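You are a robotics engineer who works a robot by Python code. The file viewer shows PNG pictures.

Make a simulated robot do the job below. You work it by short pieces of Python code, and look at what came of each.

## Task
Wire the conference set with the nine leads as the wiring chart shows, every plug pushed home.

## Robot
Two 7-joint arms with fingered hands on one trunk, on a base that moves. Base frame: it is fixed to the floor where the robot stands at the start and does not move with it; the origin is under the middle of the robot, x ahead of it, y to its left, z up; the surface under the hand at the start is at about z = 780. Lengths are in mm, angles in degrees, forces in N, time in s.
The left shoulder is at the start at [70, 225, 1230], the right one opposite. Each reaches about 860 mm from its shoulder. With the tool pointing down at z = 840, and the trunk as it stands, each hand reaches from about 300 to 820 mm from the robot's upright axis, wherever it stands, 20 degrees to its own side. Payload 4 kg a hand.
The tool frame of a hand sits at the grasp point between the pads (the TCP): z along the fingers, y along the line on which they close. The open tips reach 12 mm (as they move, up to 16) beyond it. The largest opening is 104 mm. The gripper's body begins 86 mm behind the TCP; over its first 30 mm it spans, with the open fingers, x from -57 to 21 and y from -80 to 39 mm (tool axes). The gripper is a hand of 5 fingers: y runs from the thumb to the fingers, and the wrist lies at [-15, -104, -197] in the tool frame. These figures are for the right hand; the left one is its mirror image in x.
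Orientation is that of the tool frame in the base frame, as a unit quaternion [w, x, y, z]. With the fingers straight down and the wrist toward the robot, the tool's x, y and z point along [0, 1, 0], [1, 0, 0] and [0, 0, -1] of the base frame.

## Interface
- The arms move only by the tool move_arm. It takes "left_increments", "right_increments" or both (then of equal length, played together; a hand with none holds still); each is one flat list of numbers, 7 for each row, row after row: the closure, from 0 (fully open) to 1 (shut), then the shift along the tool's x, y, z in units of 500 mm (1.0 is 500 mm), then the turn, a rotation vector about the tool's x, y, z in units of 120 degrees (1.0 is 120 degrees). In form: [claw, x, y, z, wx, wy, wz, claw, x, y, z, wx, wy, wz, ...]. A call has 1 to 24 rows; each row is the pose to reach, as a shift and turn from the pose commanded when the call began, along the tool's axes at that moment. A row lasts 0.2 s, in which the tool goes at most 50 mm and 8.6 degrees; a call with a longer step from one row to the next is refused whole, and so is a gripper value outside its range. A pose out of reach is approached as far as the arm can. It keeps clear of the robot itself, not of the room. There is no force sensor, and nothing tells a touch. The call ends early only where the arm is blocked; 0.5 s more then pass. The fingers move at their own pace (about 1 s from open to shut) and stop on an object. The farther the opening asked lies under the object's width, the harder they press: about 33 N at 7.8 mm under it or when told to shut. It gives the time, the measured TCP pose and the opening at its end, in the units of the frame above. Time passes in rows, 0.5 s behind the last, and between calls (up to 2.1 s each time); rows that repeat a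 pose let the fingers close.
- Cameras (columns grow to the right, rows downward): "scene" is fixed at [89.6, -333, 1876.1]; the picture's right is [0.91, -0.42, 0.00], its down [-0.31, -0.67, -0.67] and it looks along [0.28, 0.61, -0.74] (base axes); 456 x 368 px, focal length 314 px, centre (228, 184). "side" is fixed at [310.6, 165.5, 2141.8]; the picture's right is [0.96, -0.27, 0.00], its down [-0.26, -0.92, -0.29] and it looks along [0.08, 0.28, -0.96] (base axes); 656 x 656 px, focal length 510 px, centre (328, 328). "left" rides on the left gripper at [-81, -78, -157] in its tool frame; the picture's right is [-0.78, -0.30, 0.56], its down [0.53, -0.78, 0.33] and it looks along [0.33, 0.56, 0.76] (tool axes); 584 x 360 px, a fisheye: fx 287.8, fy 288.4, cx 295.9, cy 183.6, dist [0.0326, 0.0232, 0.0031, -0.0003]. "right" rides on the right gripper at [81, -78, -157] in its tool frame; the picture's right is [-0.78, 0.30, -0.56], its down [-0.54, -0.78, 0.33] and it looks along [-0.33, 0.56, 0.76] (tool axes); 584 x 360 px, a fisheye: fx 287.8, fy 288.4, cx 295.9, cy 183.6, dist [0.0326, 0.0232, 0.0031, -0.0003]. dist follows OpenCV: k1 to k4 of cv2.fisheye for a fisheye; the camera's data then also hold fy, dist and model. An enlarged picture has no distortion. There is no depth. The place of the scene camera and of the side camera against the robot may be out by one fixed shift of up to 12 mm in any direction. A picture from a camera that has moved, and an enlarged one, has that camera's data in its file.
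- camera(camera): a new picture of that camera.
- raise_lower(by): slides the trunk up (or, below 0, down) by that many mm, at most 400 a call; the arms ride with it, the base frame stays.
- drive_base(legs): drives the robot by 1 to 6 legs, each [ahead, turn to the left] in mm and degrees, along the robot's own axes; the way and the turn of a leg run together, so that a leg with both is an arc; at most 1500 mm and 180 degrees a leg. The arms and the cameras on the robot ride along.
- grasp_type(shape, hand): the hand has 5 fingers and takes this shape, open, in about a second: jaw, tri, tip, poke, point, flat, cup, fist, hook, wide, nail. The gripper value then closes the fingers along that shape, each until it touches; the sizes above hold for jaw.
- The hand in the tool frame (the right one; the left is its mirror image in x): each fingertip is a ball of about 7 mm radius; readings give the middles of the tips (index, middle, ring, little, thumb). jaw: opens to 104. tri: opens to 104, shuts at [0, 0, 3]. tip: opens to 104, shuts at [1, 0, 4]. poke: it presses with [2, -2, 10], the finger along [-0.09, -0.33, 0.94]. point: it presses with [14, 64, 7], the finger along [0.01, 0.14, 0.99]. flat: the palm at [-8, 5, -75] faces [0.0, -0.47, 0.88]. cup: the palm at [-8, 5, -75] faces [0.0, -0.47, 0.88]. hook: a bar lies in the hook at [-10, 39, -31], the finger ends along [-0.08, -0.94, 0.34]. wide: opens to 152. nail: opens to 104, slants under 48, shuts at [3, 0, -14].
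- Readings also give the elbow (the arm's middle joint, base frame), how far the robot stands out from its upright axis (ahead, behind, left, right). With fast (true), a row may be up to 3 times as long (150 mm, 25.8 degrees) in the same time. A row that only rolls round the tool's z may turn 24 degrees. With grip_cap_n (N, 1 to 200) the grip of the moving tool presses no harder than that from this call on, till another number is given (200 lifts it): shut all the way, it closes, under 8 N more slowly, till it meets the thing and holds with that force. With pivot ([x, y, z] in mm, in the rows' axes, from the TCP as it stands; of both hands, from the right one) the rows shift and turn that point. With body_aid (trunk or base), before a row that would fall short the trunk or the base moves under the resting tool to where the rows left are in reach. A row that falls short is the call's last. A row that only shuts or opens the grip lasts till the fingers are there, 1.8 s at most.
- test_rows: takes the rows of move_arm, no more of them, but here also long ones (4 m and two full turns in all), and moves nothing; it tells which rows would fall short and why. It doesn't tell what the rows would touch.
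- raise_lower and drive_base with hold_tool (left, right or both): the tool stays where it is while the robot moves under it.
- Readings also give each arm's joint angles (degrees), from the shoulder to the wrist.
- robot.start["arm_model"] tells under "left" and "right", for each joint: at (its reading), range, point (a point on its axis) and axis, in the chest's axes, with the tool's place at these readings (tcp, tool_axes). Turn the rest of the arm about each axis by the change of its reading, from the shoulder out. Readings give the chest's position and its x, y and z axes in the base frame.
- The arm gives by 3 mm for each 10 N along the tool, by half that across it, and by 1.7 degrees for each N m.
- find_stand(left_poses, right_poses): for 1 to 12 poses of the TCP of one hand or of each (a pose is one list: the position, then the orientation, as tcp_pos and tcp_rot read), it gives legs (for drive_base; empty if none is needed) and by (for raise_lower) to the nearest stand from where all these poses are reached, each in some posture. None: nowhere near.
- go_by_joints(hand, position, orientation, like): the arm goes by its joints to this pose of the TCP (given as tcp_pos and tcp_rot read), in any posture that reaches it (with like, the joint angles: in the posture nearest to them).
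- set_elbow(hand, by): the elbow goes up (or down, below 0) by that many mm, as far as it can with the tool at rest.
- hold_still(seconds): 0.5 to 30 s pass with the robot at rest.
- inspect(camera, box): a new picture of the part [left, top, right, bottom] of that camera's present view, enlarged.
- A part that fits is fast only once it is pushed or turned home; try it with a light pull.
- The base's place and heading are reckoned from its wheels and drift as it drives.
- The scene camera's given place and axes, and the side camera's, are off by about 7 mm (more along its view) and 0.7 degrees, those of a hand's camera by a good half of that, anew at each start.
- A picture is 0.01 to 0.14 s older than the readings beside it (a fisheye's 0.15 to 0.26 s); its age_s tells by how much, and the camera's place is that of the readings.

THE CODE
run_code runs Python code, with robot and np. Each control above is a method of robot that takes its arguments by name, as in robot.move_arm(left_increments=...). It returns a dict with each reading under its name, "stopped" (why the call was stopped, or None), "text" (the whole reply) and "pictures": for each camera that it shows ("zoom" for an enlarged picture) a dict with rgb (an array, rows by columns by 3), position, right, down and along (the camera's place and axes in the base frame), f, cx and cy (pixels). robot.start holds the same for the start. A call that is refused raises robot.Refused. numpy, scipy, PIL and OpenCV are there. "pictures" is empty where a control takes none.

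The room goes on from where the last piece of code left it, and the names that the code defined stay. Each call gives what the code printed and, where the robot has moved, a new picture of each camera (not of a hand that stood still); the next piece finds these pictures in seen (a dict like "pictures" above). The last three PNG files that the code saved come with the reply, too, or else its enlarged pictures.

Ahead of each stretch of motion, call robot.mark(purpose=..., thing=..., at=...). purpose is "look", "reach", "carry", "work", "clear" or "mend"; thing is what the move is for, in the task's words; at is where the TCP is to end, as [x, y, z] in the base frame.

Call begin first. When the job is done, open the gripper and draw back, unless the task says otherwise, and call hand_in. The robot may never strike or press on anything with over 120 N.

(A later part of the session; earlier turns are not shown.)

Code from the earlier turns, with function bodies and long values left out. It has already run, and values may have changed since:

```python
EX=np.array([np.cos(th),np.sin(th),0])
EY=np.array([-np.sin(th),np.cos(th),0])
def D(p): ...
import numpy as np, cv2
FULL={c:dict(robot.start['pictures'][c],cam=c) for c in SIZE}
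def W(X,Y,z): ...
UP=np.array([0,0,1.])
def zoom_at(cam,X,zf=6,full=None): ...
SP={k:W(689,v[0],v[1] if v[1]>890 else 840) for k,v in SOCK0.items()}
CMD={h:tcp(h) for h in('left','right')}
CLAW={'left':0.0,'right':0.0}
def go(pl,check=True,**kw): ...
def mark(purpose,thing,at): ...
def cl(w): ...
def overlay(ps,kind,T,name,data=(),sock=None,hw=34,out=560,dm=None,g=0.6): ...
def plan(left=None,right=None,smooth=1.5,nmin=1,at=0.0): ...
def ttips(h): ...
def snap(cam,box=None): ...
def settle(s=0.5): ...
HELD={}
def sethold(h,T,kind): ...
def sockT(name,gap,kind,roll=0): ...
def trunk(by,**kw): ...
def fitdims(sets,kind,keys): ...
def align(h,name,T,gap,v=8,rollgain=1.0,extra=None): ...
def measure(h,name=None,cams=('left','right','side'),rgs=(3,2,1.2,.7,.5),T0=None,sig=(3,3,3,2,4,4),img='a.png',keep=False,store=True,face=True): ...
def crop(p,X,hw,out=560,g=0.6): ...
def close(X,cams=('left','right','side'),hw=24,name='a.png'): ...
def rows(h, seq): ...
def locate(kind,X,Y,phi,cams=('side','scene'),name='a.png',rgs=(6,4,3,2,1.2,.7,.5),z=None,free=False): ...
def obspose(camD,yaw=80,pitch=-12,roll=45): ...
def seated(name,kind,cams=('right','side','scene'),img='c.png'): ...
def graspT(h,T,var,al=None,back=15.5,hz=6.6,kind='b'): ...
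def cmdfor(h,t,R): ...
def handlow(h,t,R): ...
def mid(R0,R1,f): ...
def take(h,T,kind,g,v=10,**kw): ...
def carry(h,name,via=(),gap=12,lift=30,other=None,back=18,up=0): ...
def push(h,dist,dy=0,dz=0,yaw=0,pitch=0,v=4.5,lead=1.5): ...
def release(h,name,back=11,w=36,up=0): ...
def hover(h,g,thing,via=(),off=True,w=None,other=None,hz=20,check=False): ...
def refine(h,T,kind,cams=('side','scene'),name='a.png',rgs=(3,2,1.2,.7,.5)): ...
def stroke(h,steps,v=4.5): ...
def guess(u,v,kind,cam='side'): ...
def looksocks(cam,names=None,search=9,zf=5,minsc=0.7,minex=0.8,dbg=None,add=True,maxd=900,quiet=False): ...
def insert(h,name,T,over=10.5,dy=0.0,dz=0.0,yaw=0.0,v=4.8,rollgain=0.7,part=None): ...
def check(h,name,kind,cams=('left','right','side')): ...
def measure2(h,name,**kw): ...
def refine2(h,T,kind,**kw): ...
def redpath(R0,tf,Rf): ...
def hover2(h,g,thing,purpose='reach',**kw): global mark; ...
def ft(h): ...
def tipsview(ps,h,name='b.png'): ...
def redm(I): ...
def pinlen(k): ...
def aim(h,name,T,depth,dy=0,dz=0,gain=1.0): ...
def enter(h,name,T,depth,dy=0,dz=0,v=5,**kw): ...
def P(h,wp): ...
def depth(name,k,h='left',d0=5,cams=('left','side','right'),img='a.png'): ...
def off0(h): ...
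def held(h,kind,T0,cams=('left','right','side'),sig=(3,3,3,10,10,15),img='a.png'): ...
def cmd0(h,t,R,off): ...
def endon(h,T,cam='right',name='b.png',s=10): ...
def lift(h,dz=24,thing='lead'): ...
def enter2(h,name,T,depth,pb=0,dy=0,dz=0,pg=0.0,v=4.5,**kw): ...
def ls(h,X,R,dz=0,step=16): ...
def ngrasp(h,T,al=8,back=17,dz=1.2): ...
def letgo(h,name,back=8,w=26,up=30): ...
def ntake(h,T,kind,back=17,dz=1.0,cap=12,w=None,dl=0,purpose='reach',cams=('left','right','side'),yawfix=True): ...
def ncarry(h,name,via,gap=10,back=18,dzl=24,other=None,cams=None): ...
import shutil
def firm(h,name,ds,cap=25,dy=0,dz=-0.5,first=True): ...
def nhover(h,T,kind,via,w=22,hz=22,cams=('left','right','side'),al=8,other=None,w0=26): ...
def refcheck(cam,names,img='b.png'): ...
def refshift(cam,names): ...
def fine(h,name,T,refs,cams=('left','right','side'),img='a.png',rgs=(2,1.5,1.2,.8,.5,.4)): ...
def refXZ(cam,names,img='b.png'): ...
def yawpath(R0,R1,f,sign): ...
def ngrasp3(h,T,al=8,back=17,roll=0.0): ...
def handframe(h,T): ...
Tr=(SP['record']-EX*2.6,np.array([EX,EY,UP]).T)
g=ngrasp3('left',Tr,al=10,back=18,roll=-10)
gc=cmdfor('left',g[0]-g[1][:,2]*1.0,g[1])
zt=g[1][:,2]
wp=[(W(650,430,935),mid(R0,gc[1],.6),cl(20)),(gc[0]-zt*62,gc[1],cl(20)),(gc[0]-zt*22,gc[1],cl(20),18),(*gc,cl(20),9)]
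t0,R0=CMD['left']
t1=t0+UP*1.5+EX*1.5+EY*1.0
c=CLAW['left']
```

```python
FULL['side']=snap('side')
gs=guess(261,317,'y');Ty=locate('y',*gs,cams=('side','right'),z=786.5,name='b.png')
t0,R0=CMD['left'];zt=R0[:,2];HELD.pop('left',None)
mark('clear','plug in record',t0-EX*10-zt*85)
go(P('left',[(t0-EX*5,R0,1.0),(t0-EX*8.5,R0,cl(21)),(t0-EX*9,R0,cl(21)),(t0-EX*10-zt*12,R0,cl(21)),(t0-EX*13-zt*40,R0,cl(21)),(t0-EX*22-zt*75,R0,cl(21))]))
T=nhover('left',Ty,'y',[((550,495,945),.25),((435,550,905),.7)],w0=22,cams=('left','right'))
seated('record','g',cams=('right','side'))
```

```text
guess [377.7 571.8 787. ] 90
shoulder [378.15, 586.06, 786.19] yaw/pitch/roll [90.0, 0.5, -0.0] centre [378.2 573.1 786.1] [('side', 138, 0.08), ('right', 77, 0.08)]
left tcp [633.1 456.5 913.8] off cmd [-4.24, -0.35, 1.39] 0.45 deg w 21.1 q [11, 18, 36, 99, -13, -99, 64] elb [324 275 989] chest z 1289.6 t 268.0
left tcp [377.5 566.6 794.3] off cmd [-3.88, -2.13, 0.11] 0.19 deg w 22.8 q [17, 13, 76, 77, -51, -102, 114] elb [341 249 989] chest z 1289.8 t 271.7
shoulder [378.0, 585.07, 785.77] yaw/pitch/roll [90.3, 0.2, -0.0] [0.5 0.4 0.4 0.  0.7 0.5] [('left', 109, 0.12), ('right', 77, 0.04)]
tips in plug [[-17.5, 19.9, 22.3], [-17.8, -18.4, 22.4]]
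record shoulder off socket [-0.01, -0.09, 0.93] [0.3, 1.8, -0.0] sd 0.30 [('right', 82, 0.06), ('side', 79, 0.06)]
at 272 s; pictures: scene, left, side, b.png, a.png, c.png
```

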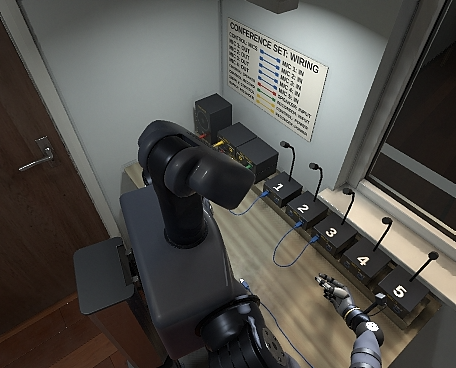

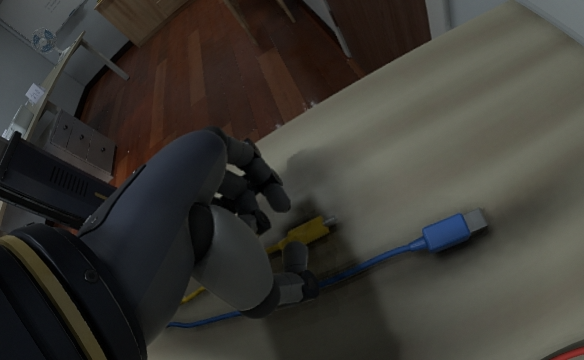

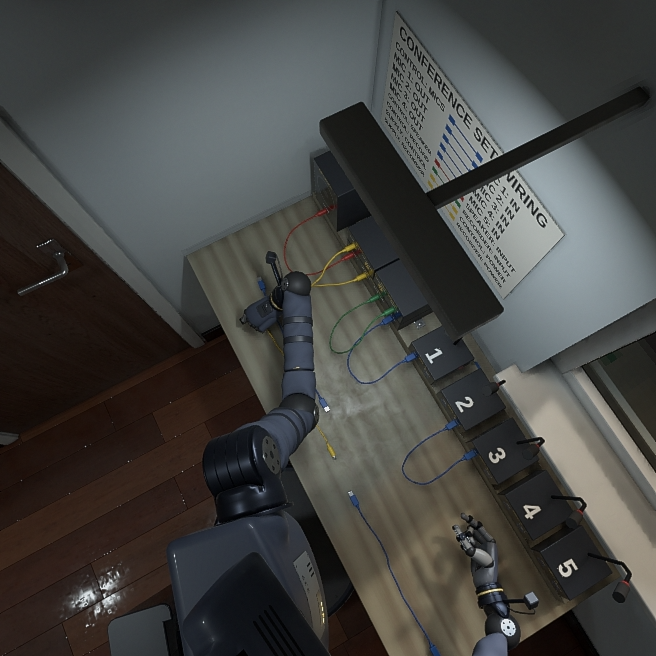

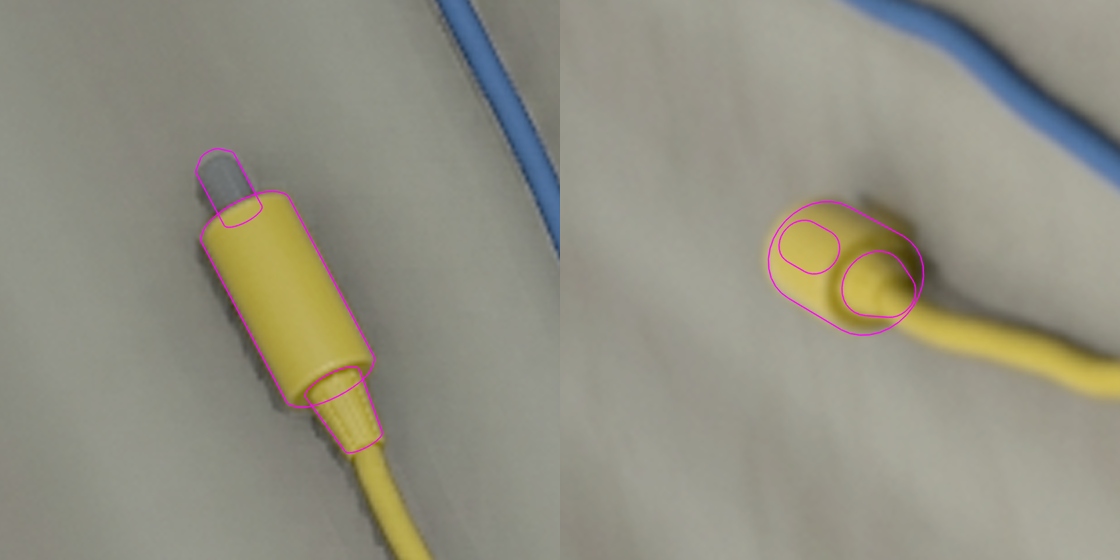

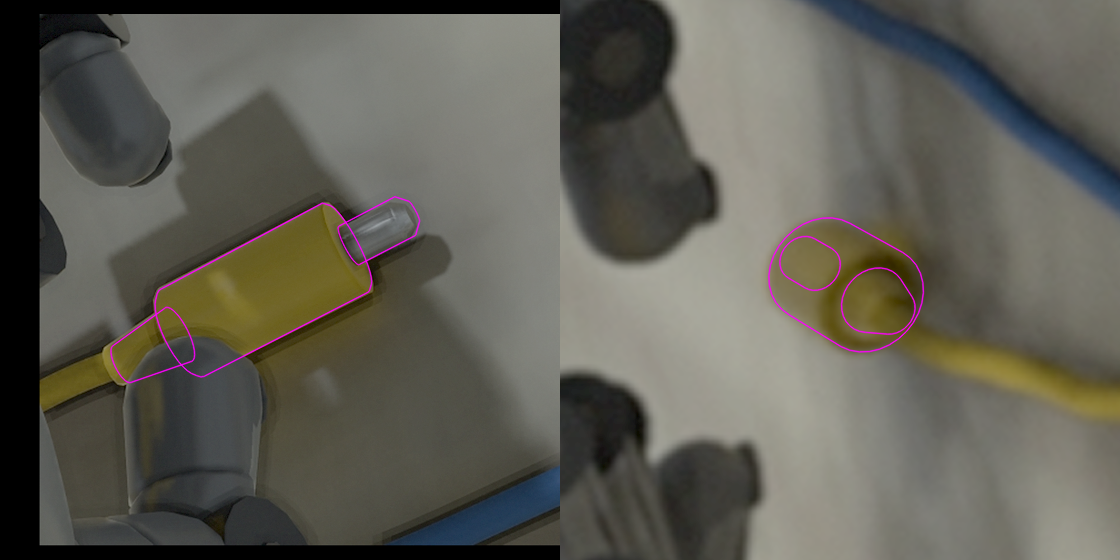

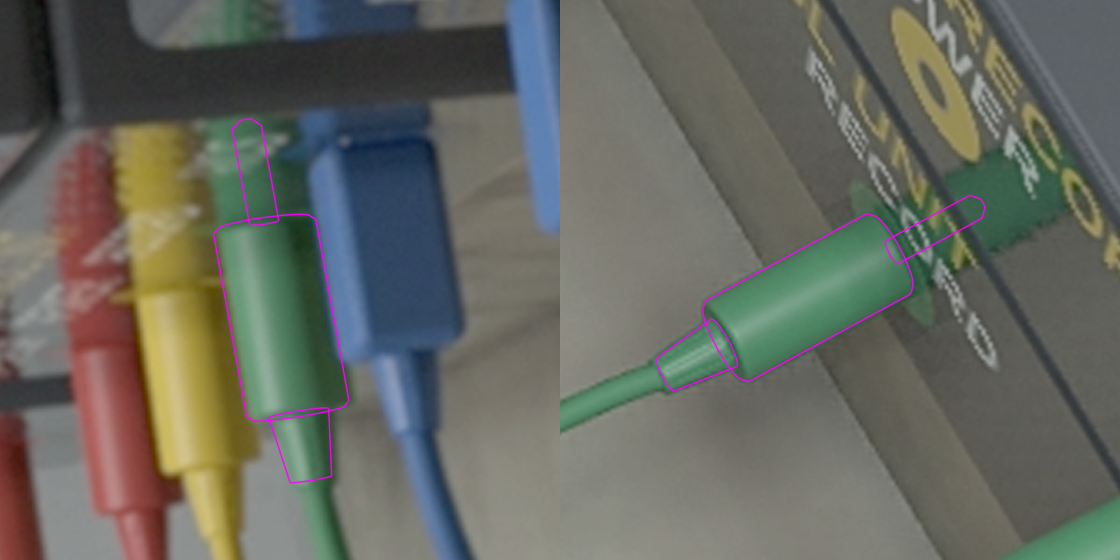

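```python
Tq=ntake('left',T,'y',back=18,dz=1.3,cams=('left','right'))
shutil.copy('a.png','b.png')
if Tq is not None and ft('left')[2]>19:
    m=np.mean(ttips('left'),0);sethold('left',(T[0]+T[1][:,1]*((m-T[0])@T[1][:,1]),T[1]),'y')
    T=ncarry('left','rpower',[((415,540,880),.25),((520,470,935),.72)],gap=14)
    T=fine('left','rpower',T,['record','cpower','rinput'],cams=('left','right'))
```

```text
shift [  0.7  -0.3 -21. ] dyaw -0.3
left tcp [379.2 566.9 774.2] off cmd [-2.99, -1.49, 1.06] 0.19 deg w 7.8 q [17, 13, 76, 73, -50, -99, 116] elb [342 251 988] chest z 1289.7 t 274.5
(array([ -4. ,   8.7, -13.6]), array([ -1.8, -13.2, -16.4]), 22.2, 6.8)
shoulder [381.82, 585.28, 785.81] yaw/pitch/roll [83.7, 1.1, 0.1] [0.5 0.5 0.4 0.  1.  0.8] [('left', 80, 0.12), ('right', 31, 0.09)]
tips in plug [[-16.9, 9.8, 2.1], [-16.9, -12.3, 4.7]]
left tcp [379.8 567.2 797.9] off cmd [-2.31, -1.24, 0.76] 0.19 deg w 6.7 q [18, 13, 76, 77, -51, -103, 113] elb [342 247 989] chest z 1289.8 t 276.2
(array([ -4. ,   8.7, -13.6]), array([ -2. , -13.1, -14.5]), 21.9, 6.7)
left tcp [638.3 446.5 903.4] off cmd [-2.41, -1.2, 0.23] 0.34 deg w 6.7 q [13, 12, 34, 98, -29, -93, 63] elb [330 233 982] chest z 1289.6 t 279.8
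(array([ -4. ,   8.7, -13.6]), array([ -3. , -12.4, -14.5]), 21.1, 6.7)
left 0 [0.0, -0.0, 0.0, 0.0, -0.0, 0.0] | right 3 [1.72, -0.57, 0.95, 0.04, 0.16, 0.05] | 
tip off socket (X,Y,z) [-12.91, -1.59, 2.94]  yaw/pitch/roll [-4.1, 5.0, 0.1] sd [0.3, 1.0, 0.3, 0.0, 0.4, 0.5] [('left', 82, 0.05), ('right', 97, 0.13)] [[0.2, -0.3, -0.5], [-0.0, 0.0, 0.1], [0.0, 0.0, 0.0]]
moved in hand [0.9, -1.3, 2.0] [0.0, -4.9, -4.4] tips in plug [[-17.2, 11.0, 1.4], [-16.7, -10.1, 2.2]]
  ref record [ 0.1 -1.2  0. ] [('left', 58, 0.05)]
  ref cpower [-0.1 -0.1 -0. ] [('left', 56, 0.05)]
  ref rinput [ 0.2 -0.8  0. ] [('left', 81, 0.13)]
tip off [-12.9  -0.9   3.1] [-4.3  5.4  0.1] [0.3 0.4 0.4 0.  0.4 0.5] [('left', 82, 0.04), ('right', 97, 0.07)]
at 281 s; pictures: scene, left, side, b.png, a.png
```

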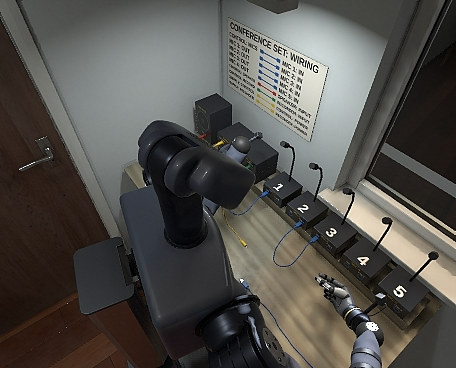

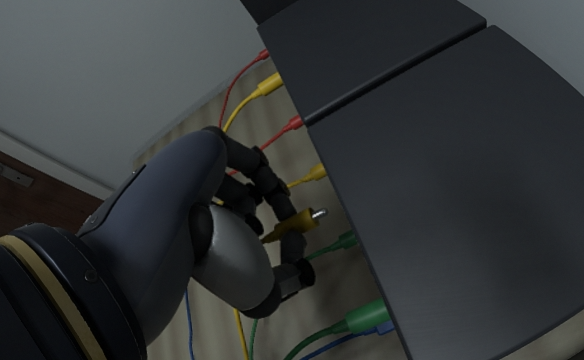

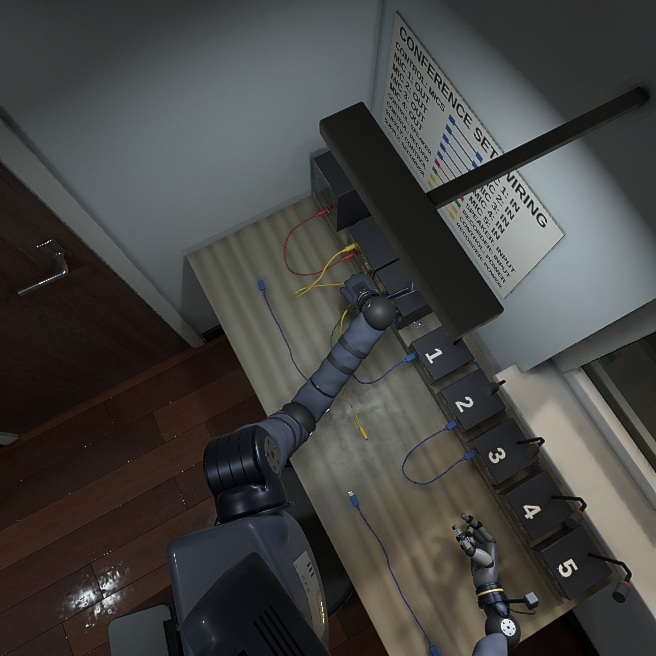

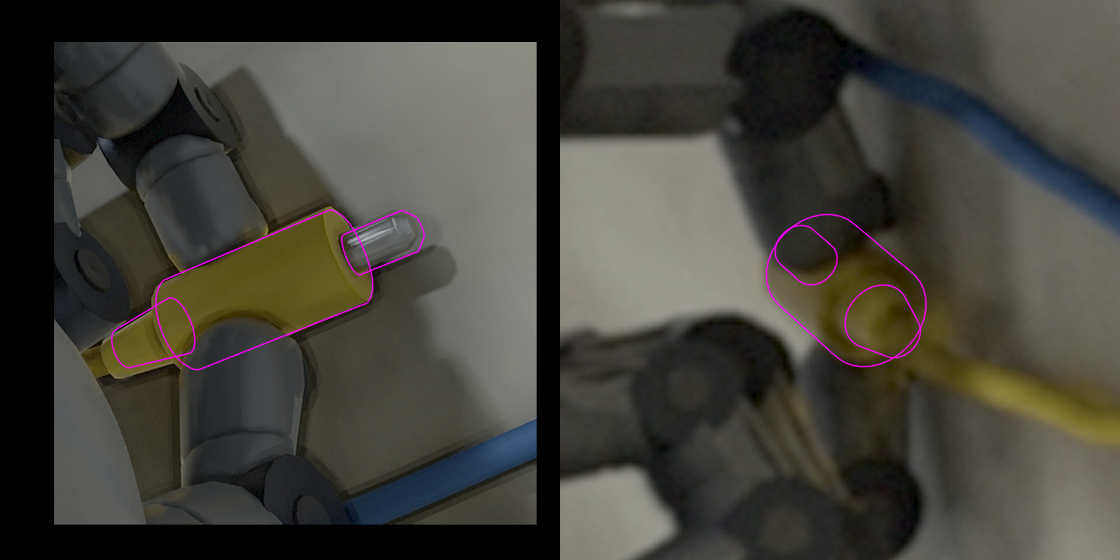

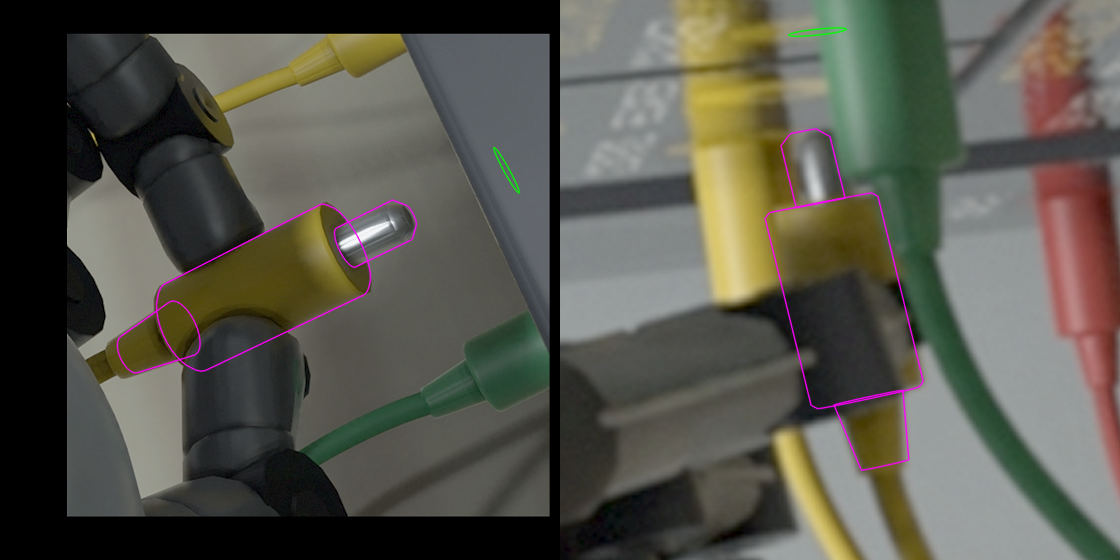

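```python
enter2('left','rpower',T,5.5,pb=0,pg=0.8,dy=0.3,dz=0.0,v=3.5);settle();print(ft('left'))
for c in ('left','right','side'): FULL[c]=snap(c)
T4=fine('left','rpower',sockT('rpower',-3.5,'y',0),['rinput','sctl'],cams=('right','left'),rgs=(4,3,2,1.2,.7,.5))
```

```text
left tcp [651.8 446.3 903. ] off cmd [-5.95, -0.81, 0.52] 0.27 deg w 6.6 q [18, 14, 31, 90, -33, -97, 66] elb [356 240 991] chest z 1290.4 t 282.1
(array([ -4. ,   8.7, -13.6]), array([ -1.5, -12.6, -15.3]), 21.5, 6.6)
  ref rinput [-0.9 -1.3  0. ] [('left', 43, 0.11)]
  ref sctl [-1.6  0.8  0. ] [('left', 50, 0.02)]
tip off [ 4.   0.6 -1.3] [-0.3  0.2  0. ] [0.6 0.6 0.4 0.  0.6 1.6] [('right', 36, 0.13), ('left', 18, 0.1)]
at 283 s; pictures: scene, left, side, a.png
```

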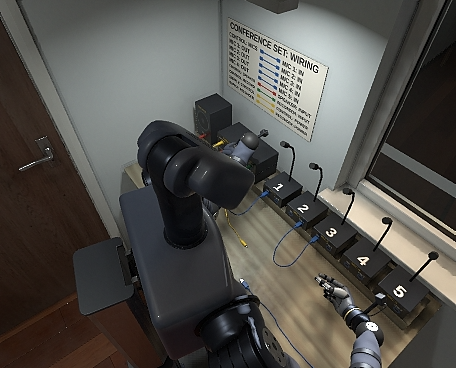

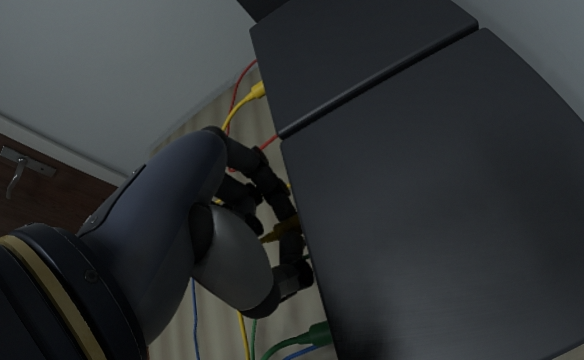

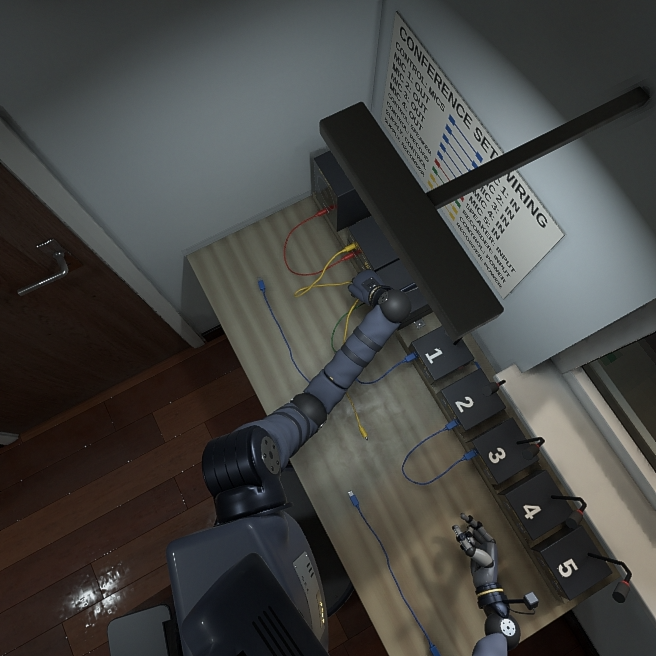

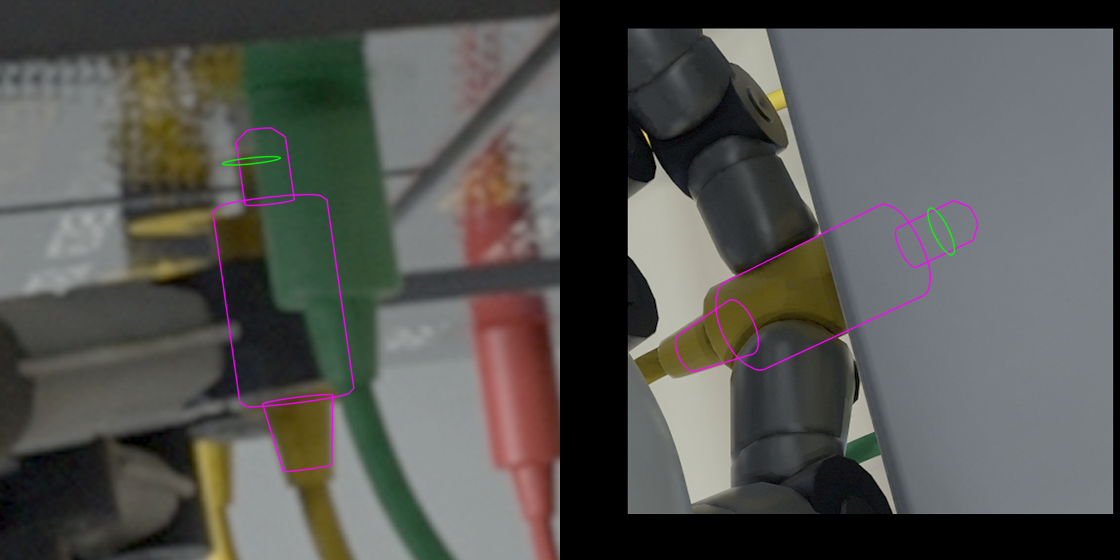

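```python
firm('left','rpower',(2,5,8),dz=0.7,dy=0);settle()
for c in ('left','right','side'): FULL[c]=snap(c)
T4=fine('left','rpower',sockT('rpower',-5.5,'y',0),[],cams=('right','left'),rgs=(3,2,1.2,.7,.5))
```

```text
left tcp [657.3 447.6 904.4] off cmd [-8.42, 0.51, 1.22] 0.27 deg w 5.0 q [20, 14, 30, 89, -33, -97, 66] elb [364 237 999] chest z 1290.2 t 283.7
(array([ -4. ,   8.3, -12.9]), array([ -0.6, -12.1, -15.5]), 20.8, 5.0)
tip off [8.4 1.2 1.3] [-0.8  3.2  0. ] [0.6 0.9 0.9 0.  1.6 2.6] [('right', 31, 0.1), ('left', 6, 0.05)]
at 284 s; pictures: scene, left, side, a.png
```

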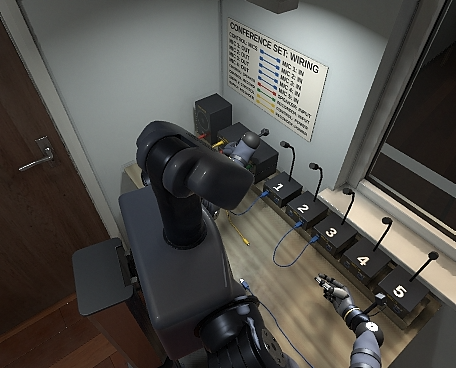

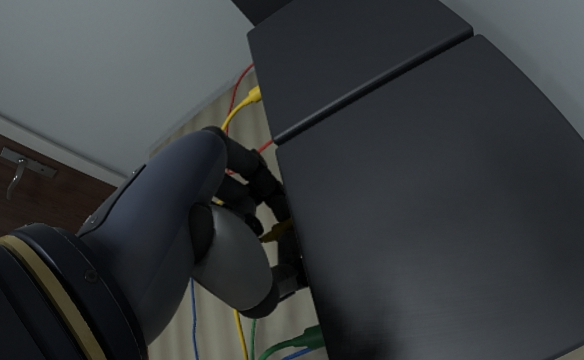

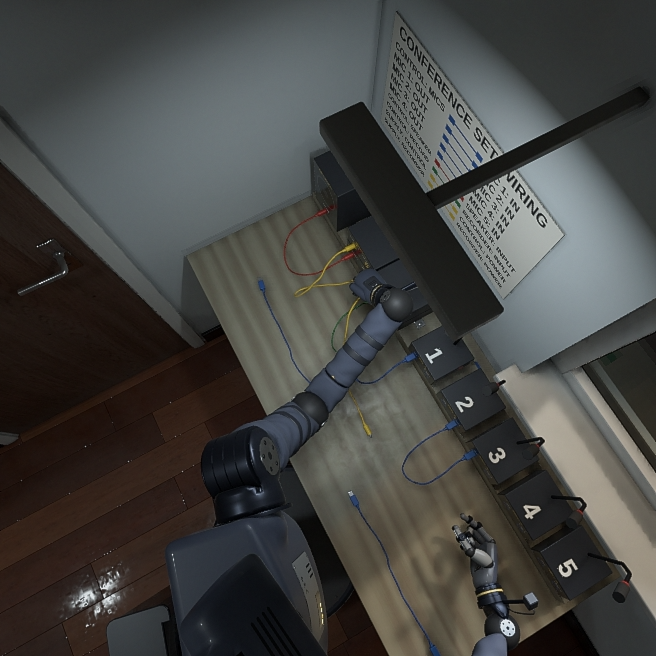

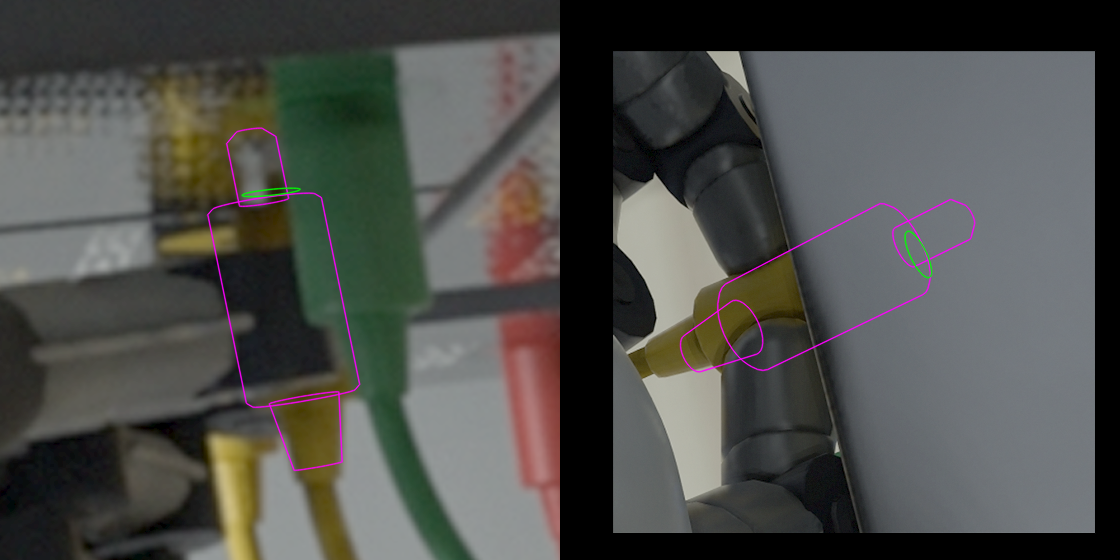

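```python
firm('left','rpower',(3,6,8.3),dz=-0.2,dy=-0.3,first=False);settle()
for c in ('left','right','side','scene'): FULL[c]=snap(c)
overlay([zoom_at(c,SP['rpower']-EX*14) for c in ('right','left')],'y',sockT('rpower',-9.5,'y',0),'b.png')
gs=guess(367,430,'y');Ty=locate('y',*gs,cams=('side','right','scene'),z=786.5)
```

```text
left tcp [661.4 446.1 904.4] off cmd [-12.64, -0.63, 1.42] 0.49 deg w 4.8 q [21, 14, 30, 87, -34, -97, 67] elb [ 369  241 1000] chest z 1291.1 t 285.1
(array([ -4. ,   8.3, -12.9]), array([ -0.6, -12.1, -15.5]), 20.8, 4.8)
guess [483.7 155.2 787. ] -91
shoulder [483.69, 140.87, 785.79] yaw/pitch/roll [-90.7, 0.1, -0.0] centre [483.8 153.9 785.8] [('side', 138, 0.05), ('right', 96, 0.09), ('scene', 138, 0.02)]
at 286 s; pictures: scene, left, side, b.png, a.png
```

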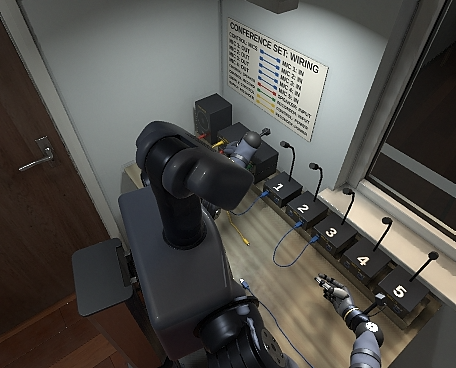

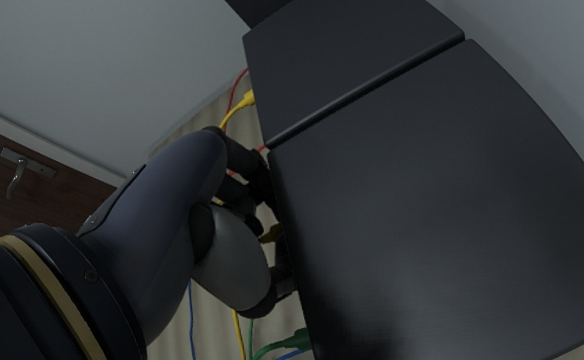

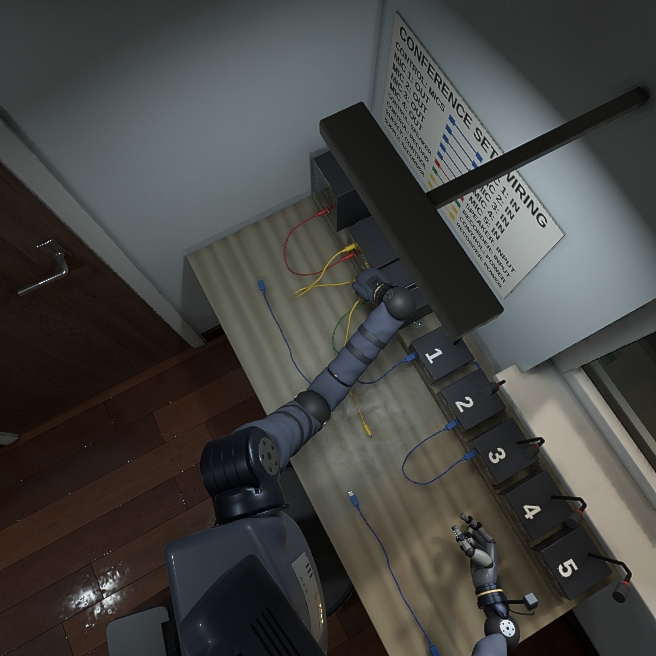

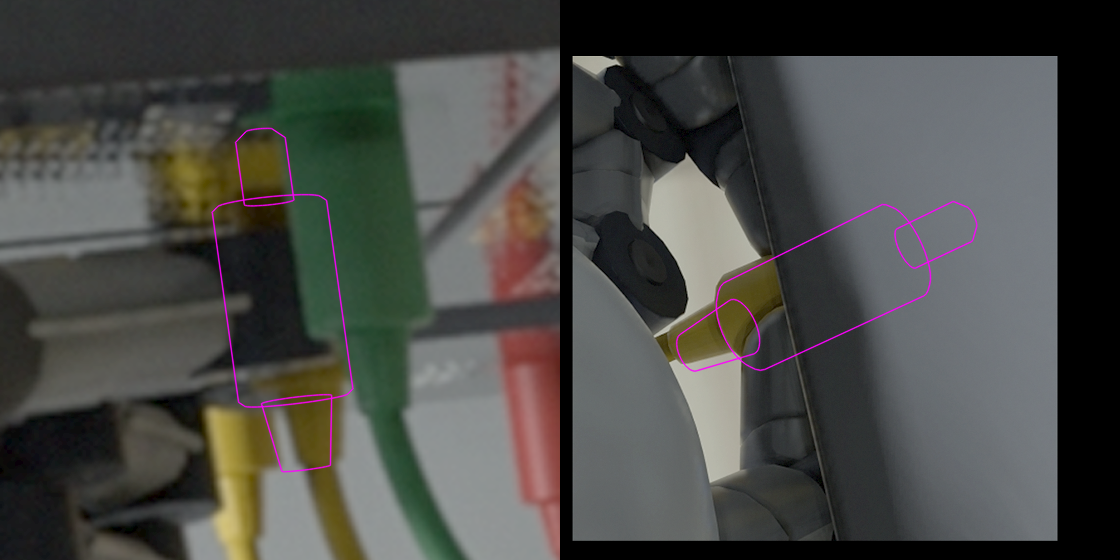

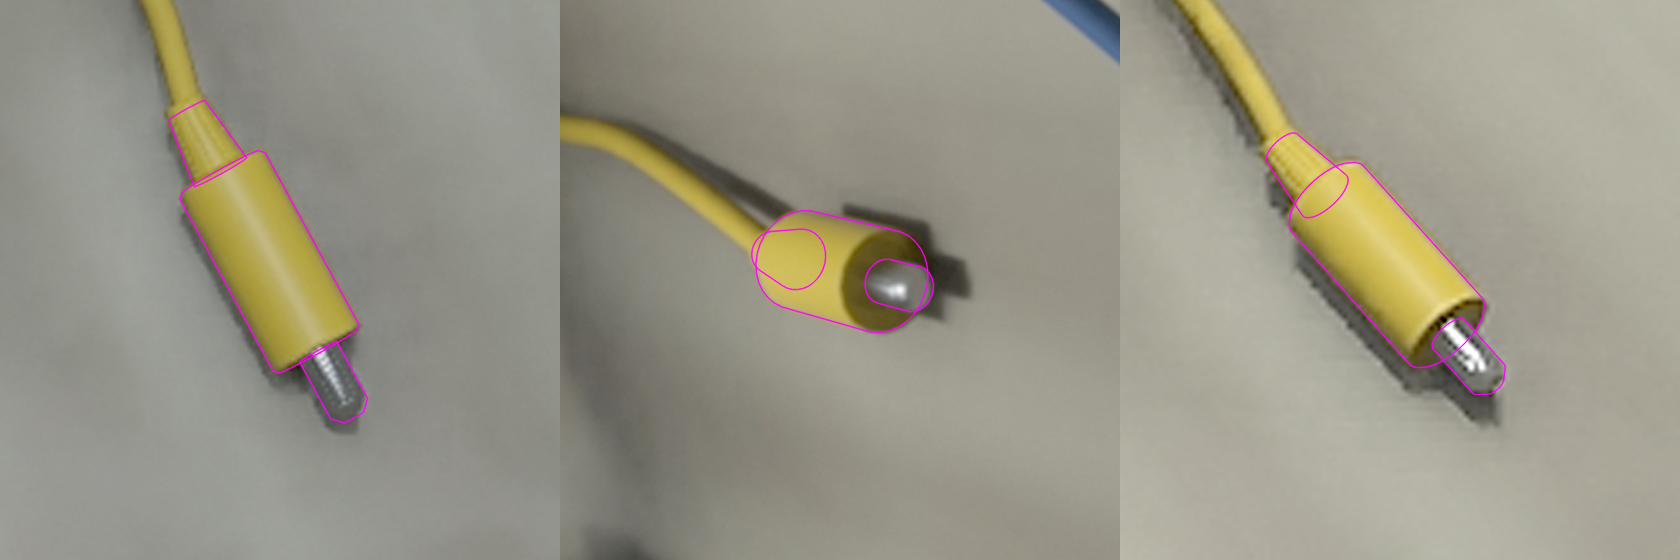

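```python
letgo('left','rpower',back=9,w=22)
T=nhover('left',Ty,'y',[((560,370,935),.25),((500,240,880),.7)],w0=22)
seated('rpower','y',cams=('right','side'))
```

```text
left tcp [655.6 446.3 934.7] off cmd [-3.44, -0.45, 1.72] 0.27 deg w 23.0 q [21, 15, 30, 93, -34, -101, 63] elb [369 244 999] chest z 1289.7 t 287.0
left tcp [486.  157.6 792. ] off cmd [-1.85, -0.94, -0.58] 0.14 deg w 22.9 q [-34, 20, -1, 123, 5, -50, 31] elb [  96  324 1022] chest z 1289.3 t 290.9
shoulder [484.01, 141.17, 784.45] yaw/pitch/roll [-90.9, 1.2, 0.0] [0.3 0.2 0.4 0.  0.4 0.3] [('left', 97, 0.11), ('right', 95, 0.07), ('side', 71, 0.08)]
tips in plug [[-15.9, 20.7, 22.9], [-16.6, -17.3, 23.8]]
rpower shoulder off socket [-0.91, 0.13, 0.97] [-1.1, 0.3, 0.0] sd 0.38 [('right', 51, 0.42), ('side', 81, 0.13)]
at 291 s; pictures: scene, left, side, a.png, c.png
```

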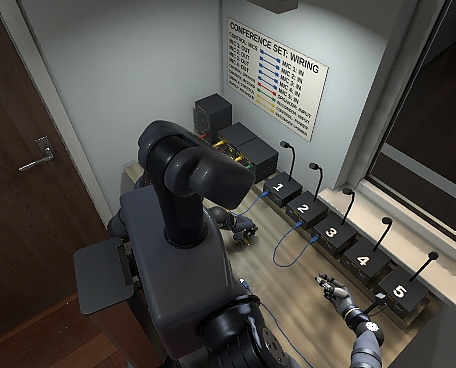

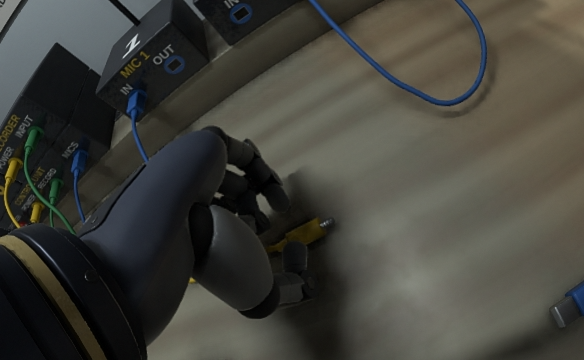

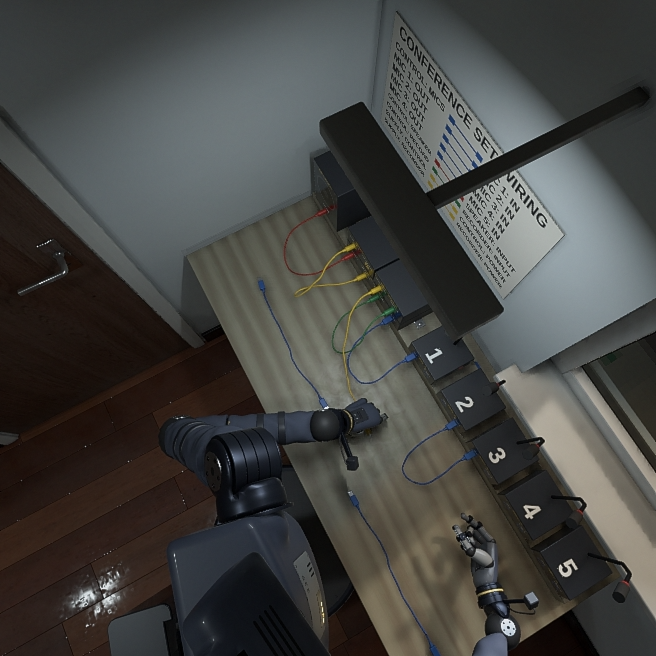

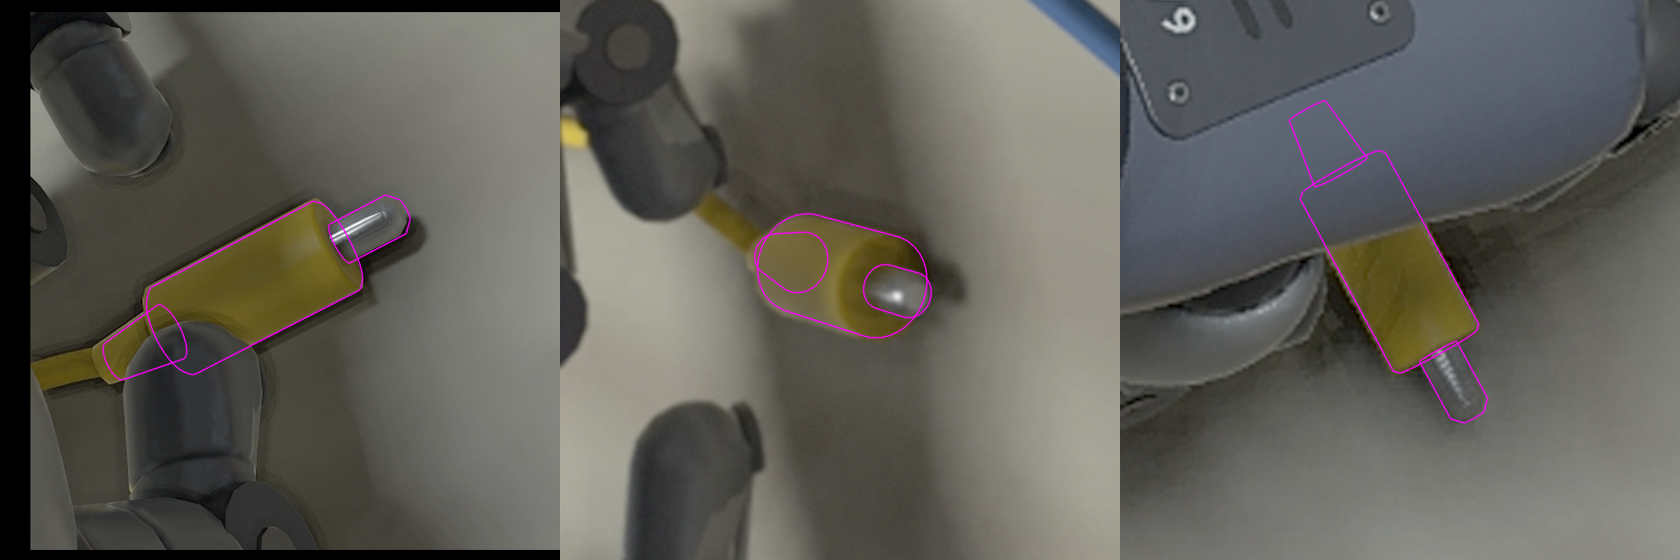

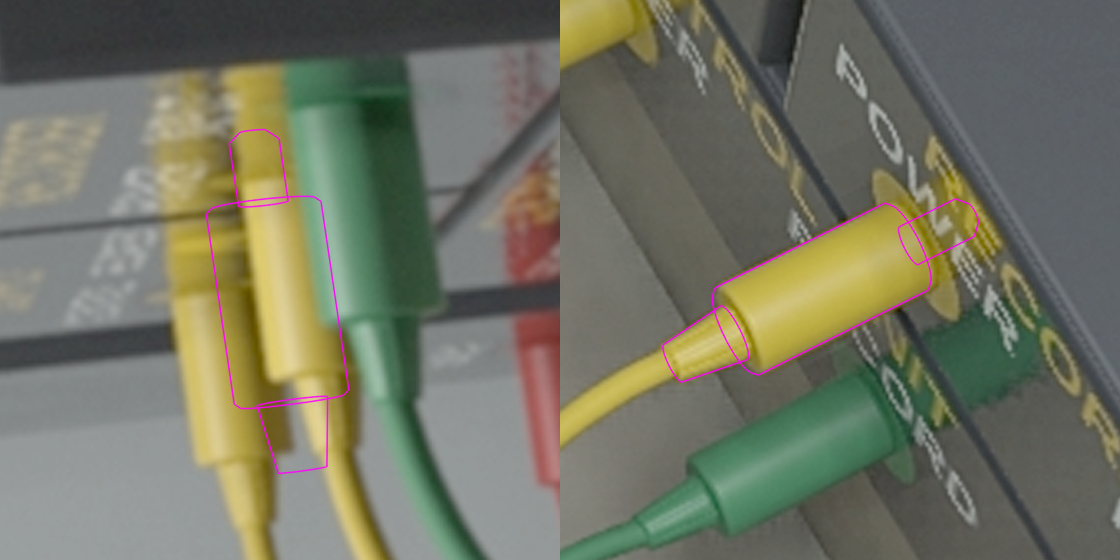

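```python
Tq=ntake('left',T,'y',back=18,dz=1.9)
shutil.copy('a.png','b.png')
if Tq is not None and ft('left')[2]>19:
    T=ncarry('left','srec',[((488,230,880),.15),((510,390,965),.5),((565,495,950),.88)],gap=15)
    T=fine('left','srec',T,['cpower','sctl','rpower'],cams=('left','right'))
```

```text
shift [ -1.6   1.3 -21.5] dyaw 0.2
left tcp [484.  158.6 773.3] off cmd [-2.25, -1.27, 2.23] 0.35 deg w 11.8 q [-34, 19, -2, 119, 4, -47, 30] elb [  95  318 1018] chest z 1289.3 t 293.2
(array([ -3.6,  10.1, -15.1]), array([ -2.6, -13.1, -16. ]), 23.2, 10.0)
shoulder [482.21, 141.08, 783.56] yaw/pitch/roll [-92.8, 0.7, 0.0] [0.3 0.2 0.4 0.  0.6 0.4] [('left', 82, 0.1), ('right', 75, 0.13), ('side', 73, 0.07)]
tips in plug [[-17.5, 10.5, 3.5], [-17.7, -12.8, 4.2]]
left tcp [483.6 158.7 796.2] off cmd [-2.64, -1.18, 1.13] 0.35 deg w 7.1 q [-34, 21, -2, 124, 5, -50, 32] elb [ 100  331 1024] chest z 1289.9 t 294.8
(array([ -5.4,   9.3, -14.3]), array([ -2.2, -12.6, -16.4]), 22.2, 7.1)
left tcp [635.4 514.4 904.7] off cmd [-2.86, -0.79, 1.22] 0.32 deg w 7.1 q [4, 34, 24, 91, -6, -95, 80] elb [ 299  358 1022] chest z 1289.4 t 298.7
(array([ -3.7,   9.5, -14.2]), array([ -2.8, -13.7, -16. ]), 23.3, 7.1)
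left 0 [-0.0, -0.0, -0.0, 0.0, -0.0, 0.0] | right 4 [-0.18, 0.28, 1.78, -0.03, 0.05, 0.01] | 
tip off socket (X,Y,z) [-15.26, -1.03, 2.33]  yaw/pitch/roll [1.0, 1.5, 0.0] sd [0.3, 1.0, 0.4, 0.0, 0.5, 0.6] [('left', 90, 0.06), ('right', 96, 0.17)] [[-0.1, -0.2, -0.4], [0.0, 0.0, 0.0], [0.0, 0.0, 0.0]]
moved in hand [-0.2, -0.8, 0.4] [0.0, -1.1, 1.1] tips in plug [[-16.8, 11.0, 2.5], [-17.4, -12.2, 4.2]]
  ref cpower [ 0.1 -0.7 -0. ] [('left', 55, 0.07)]
  ref sctl [-0.4 -0.1  0. ] [('left', 80, 0.05)]
  ref rpower [-0.2 -1.1  0. ] [('left', 80, 0.13)]
tip off [-15.2  -0.3   2. ] [1.2 1.1 0. ] [0.3 0.4 0.4 0.  0.4 0.5] [('left', 89, 0.05), ('right', 87, 0.05)]
at 299 s; pictures: scene, left, side, b.png, a.png
```

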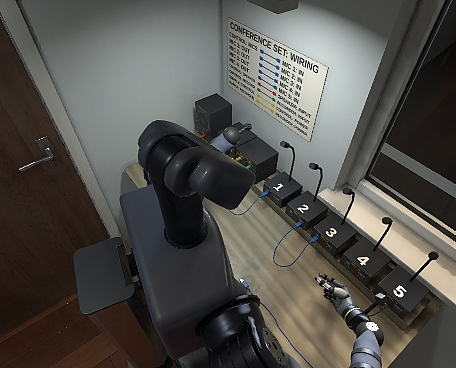

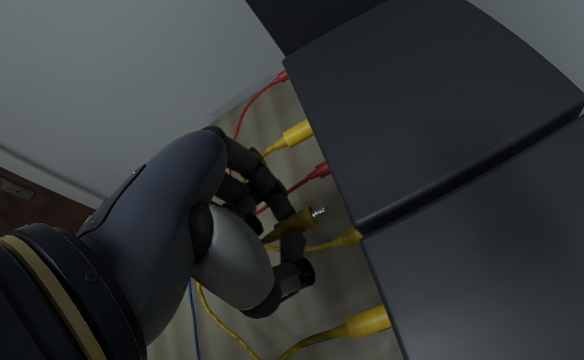

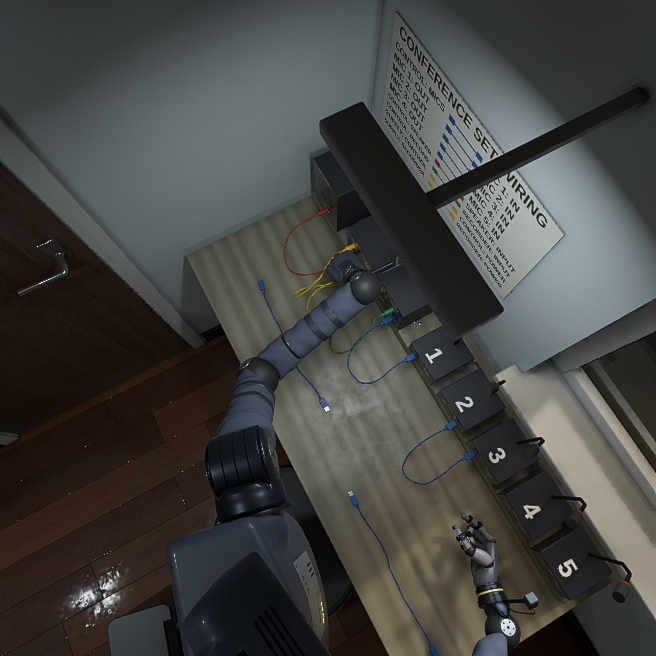

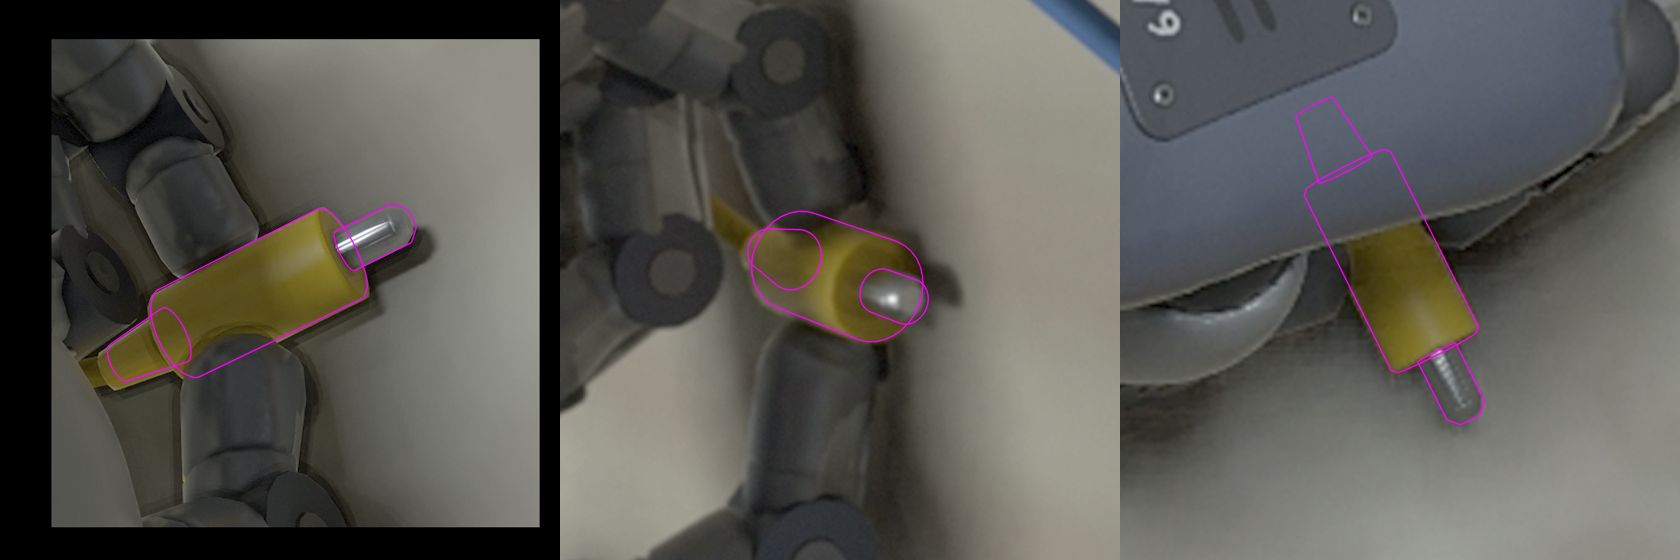

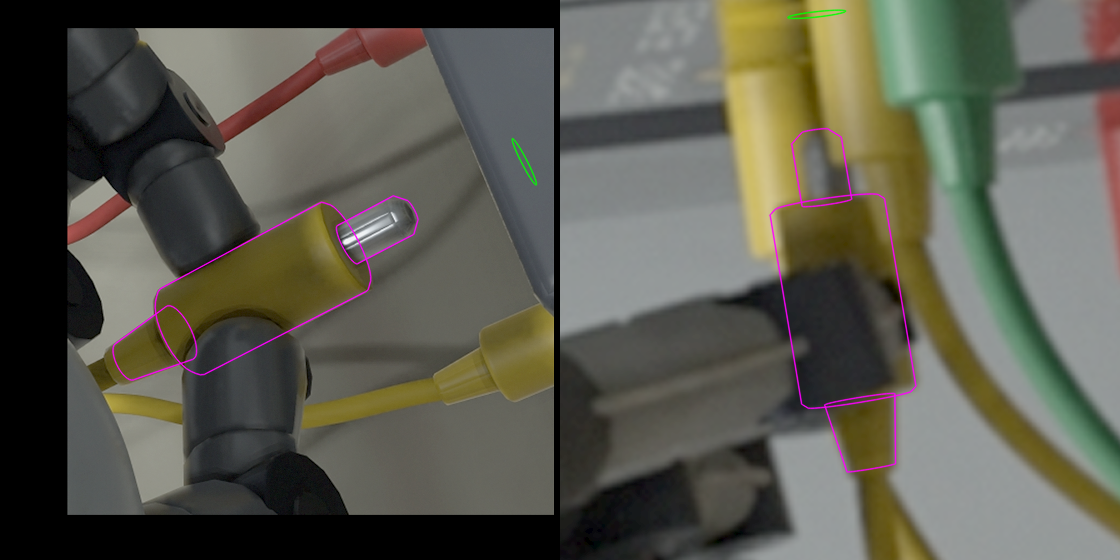

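```python
print(D(refXZ('right',['rinput','mics','m1in'])))
overlay([zoom_at('right',SP['srec']-EX*14)],'y',sockT('sctl',-9.5,'y',0),'c.png',hw=30)
```

```text
ref rinput [ 0.2 -0.   0. ] [('right', 80, 0.07)]
  ref mics [-0.2 -0.   0.3] [('right', 82, 0.18)]
  ref m1in [ 0.2 -0.   0.8] [('right', 81, 0.15)]
[-0.1  0.  -0.4]
at 299 s; pictures: b.png, c.png
```

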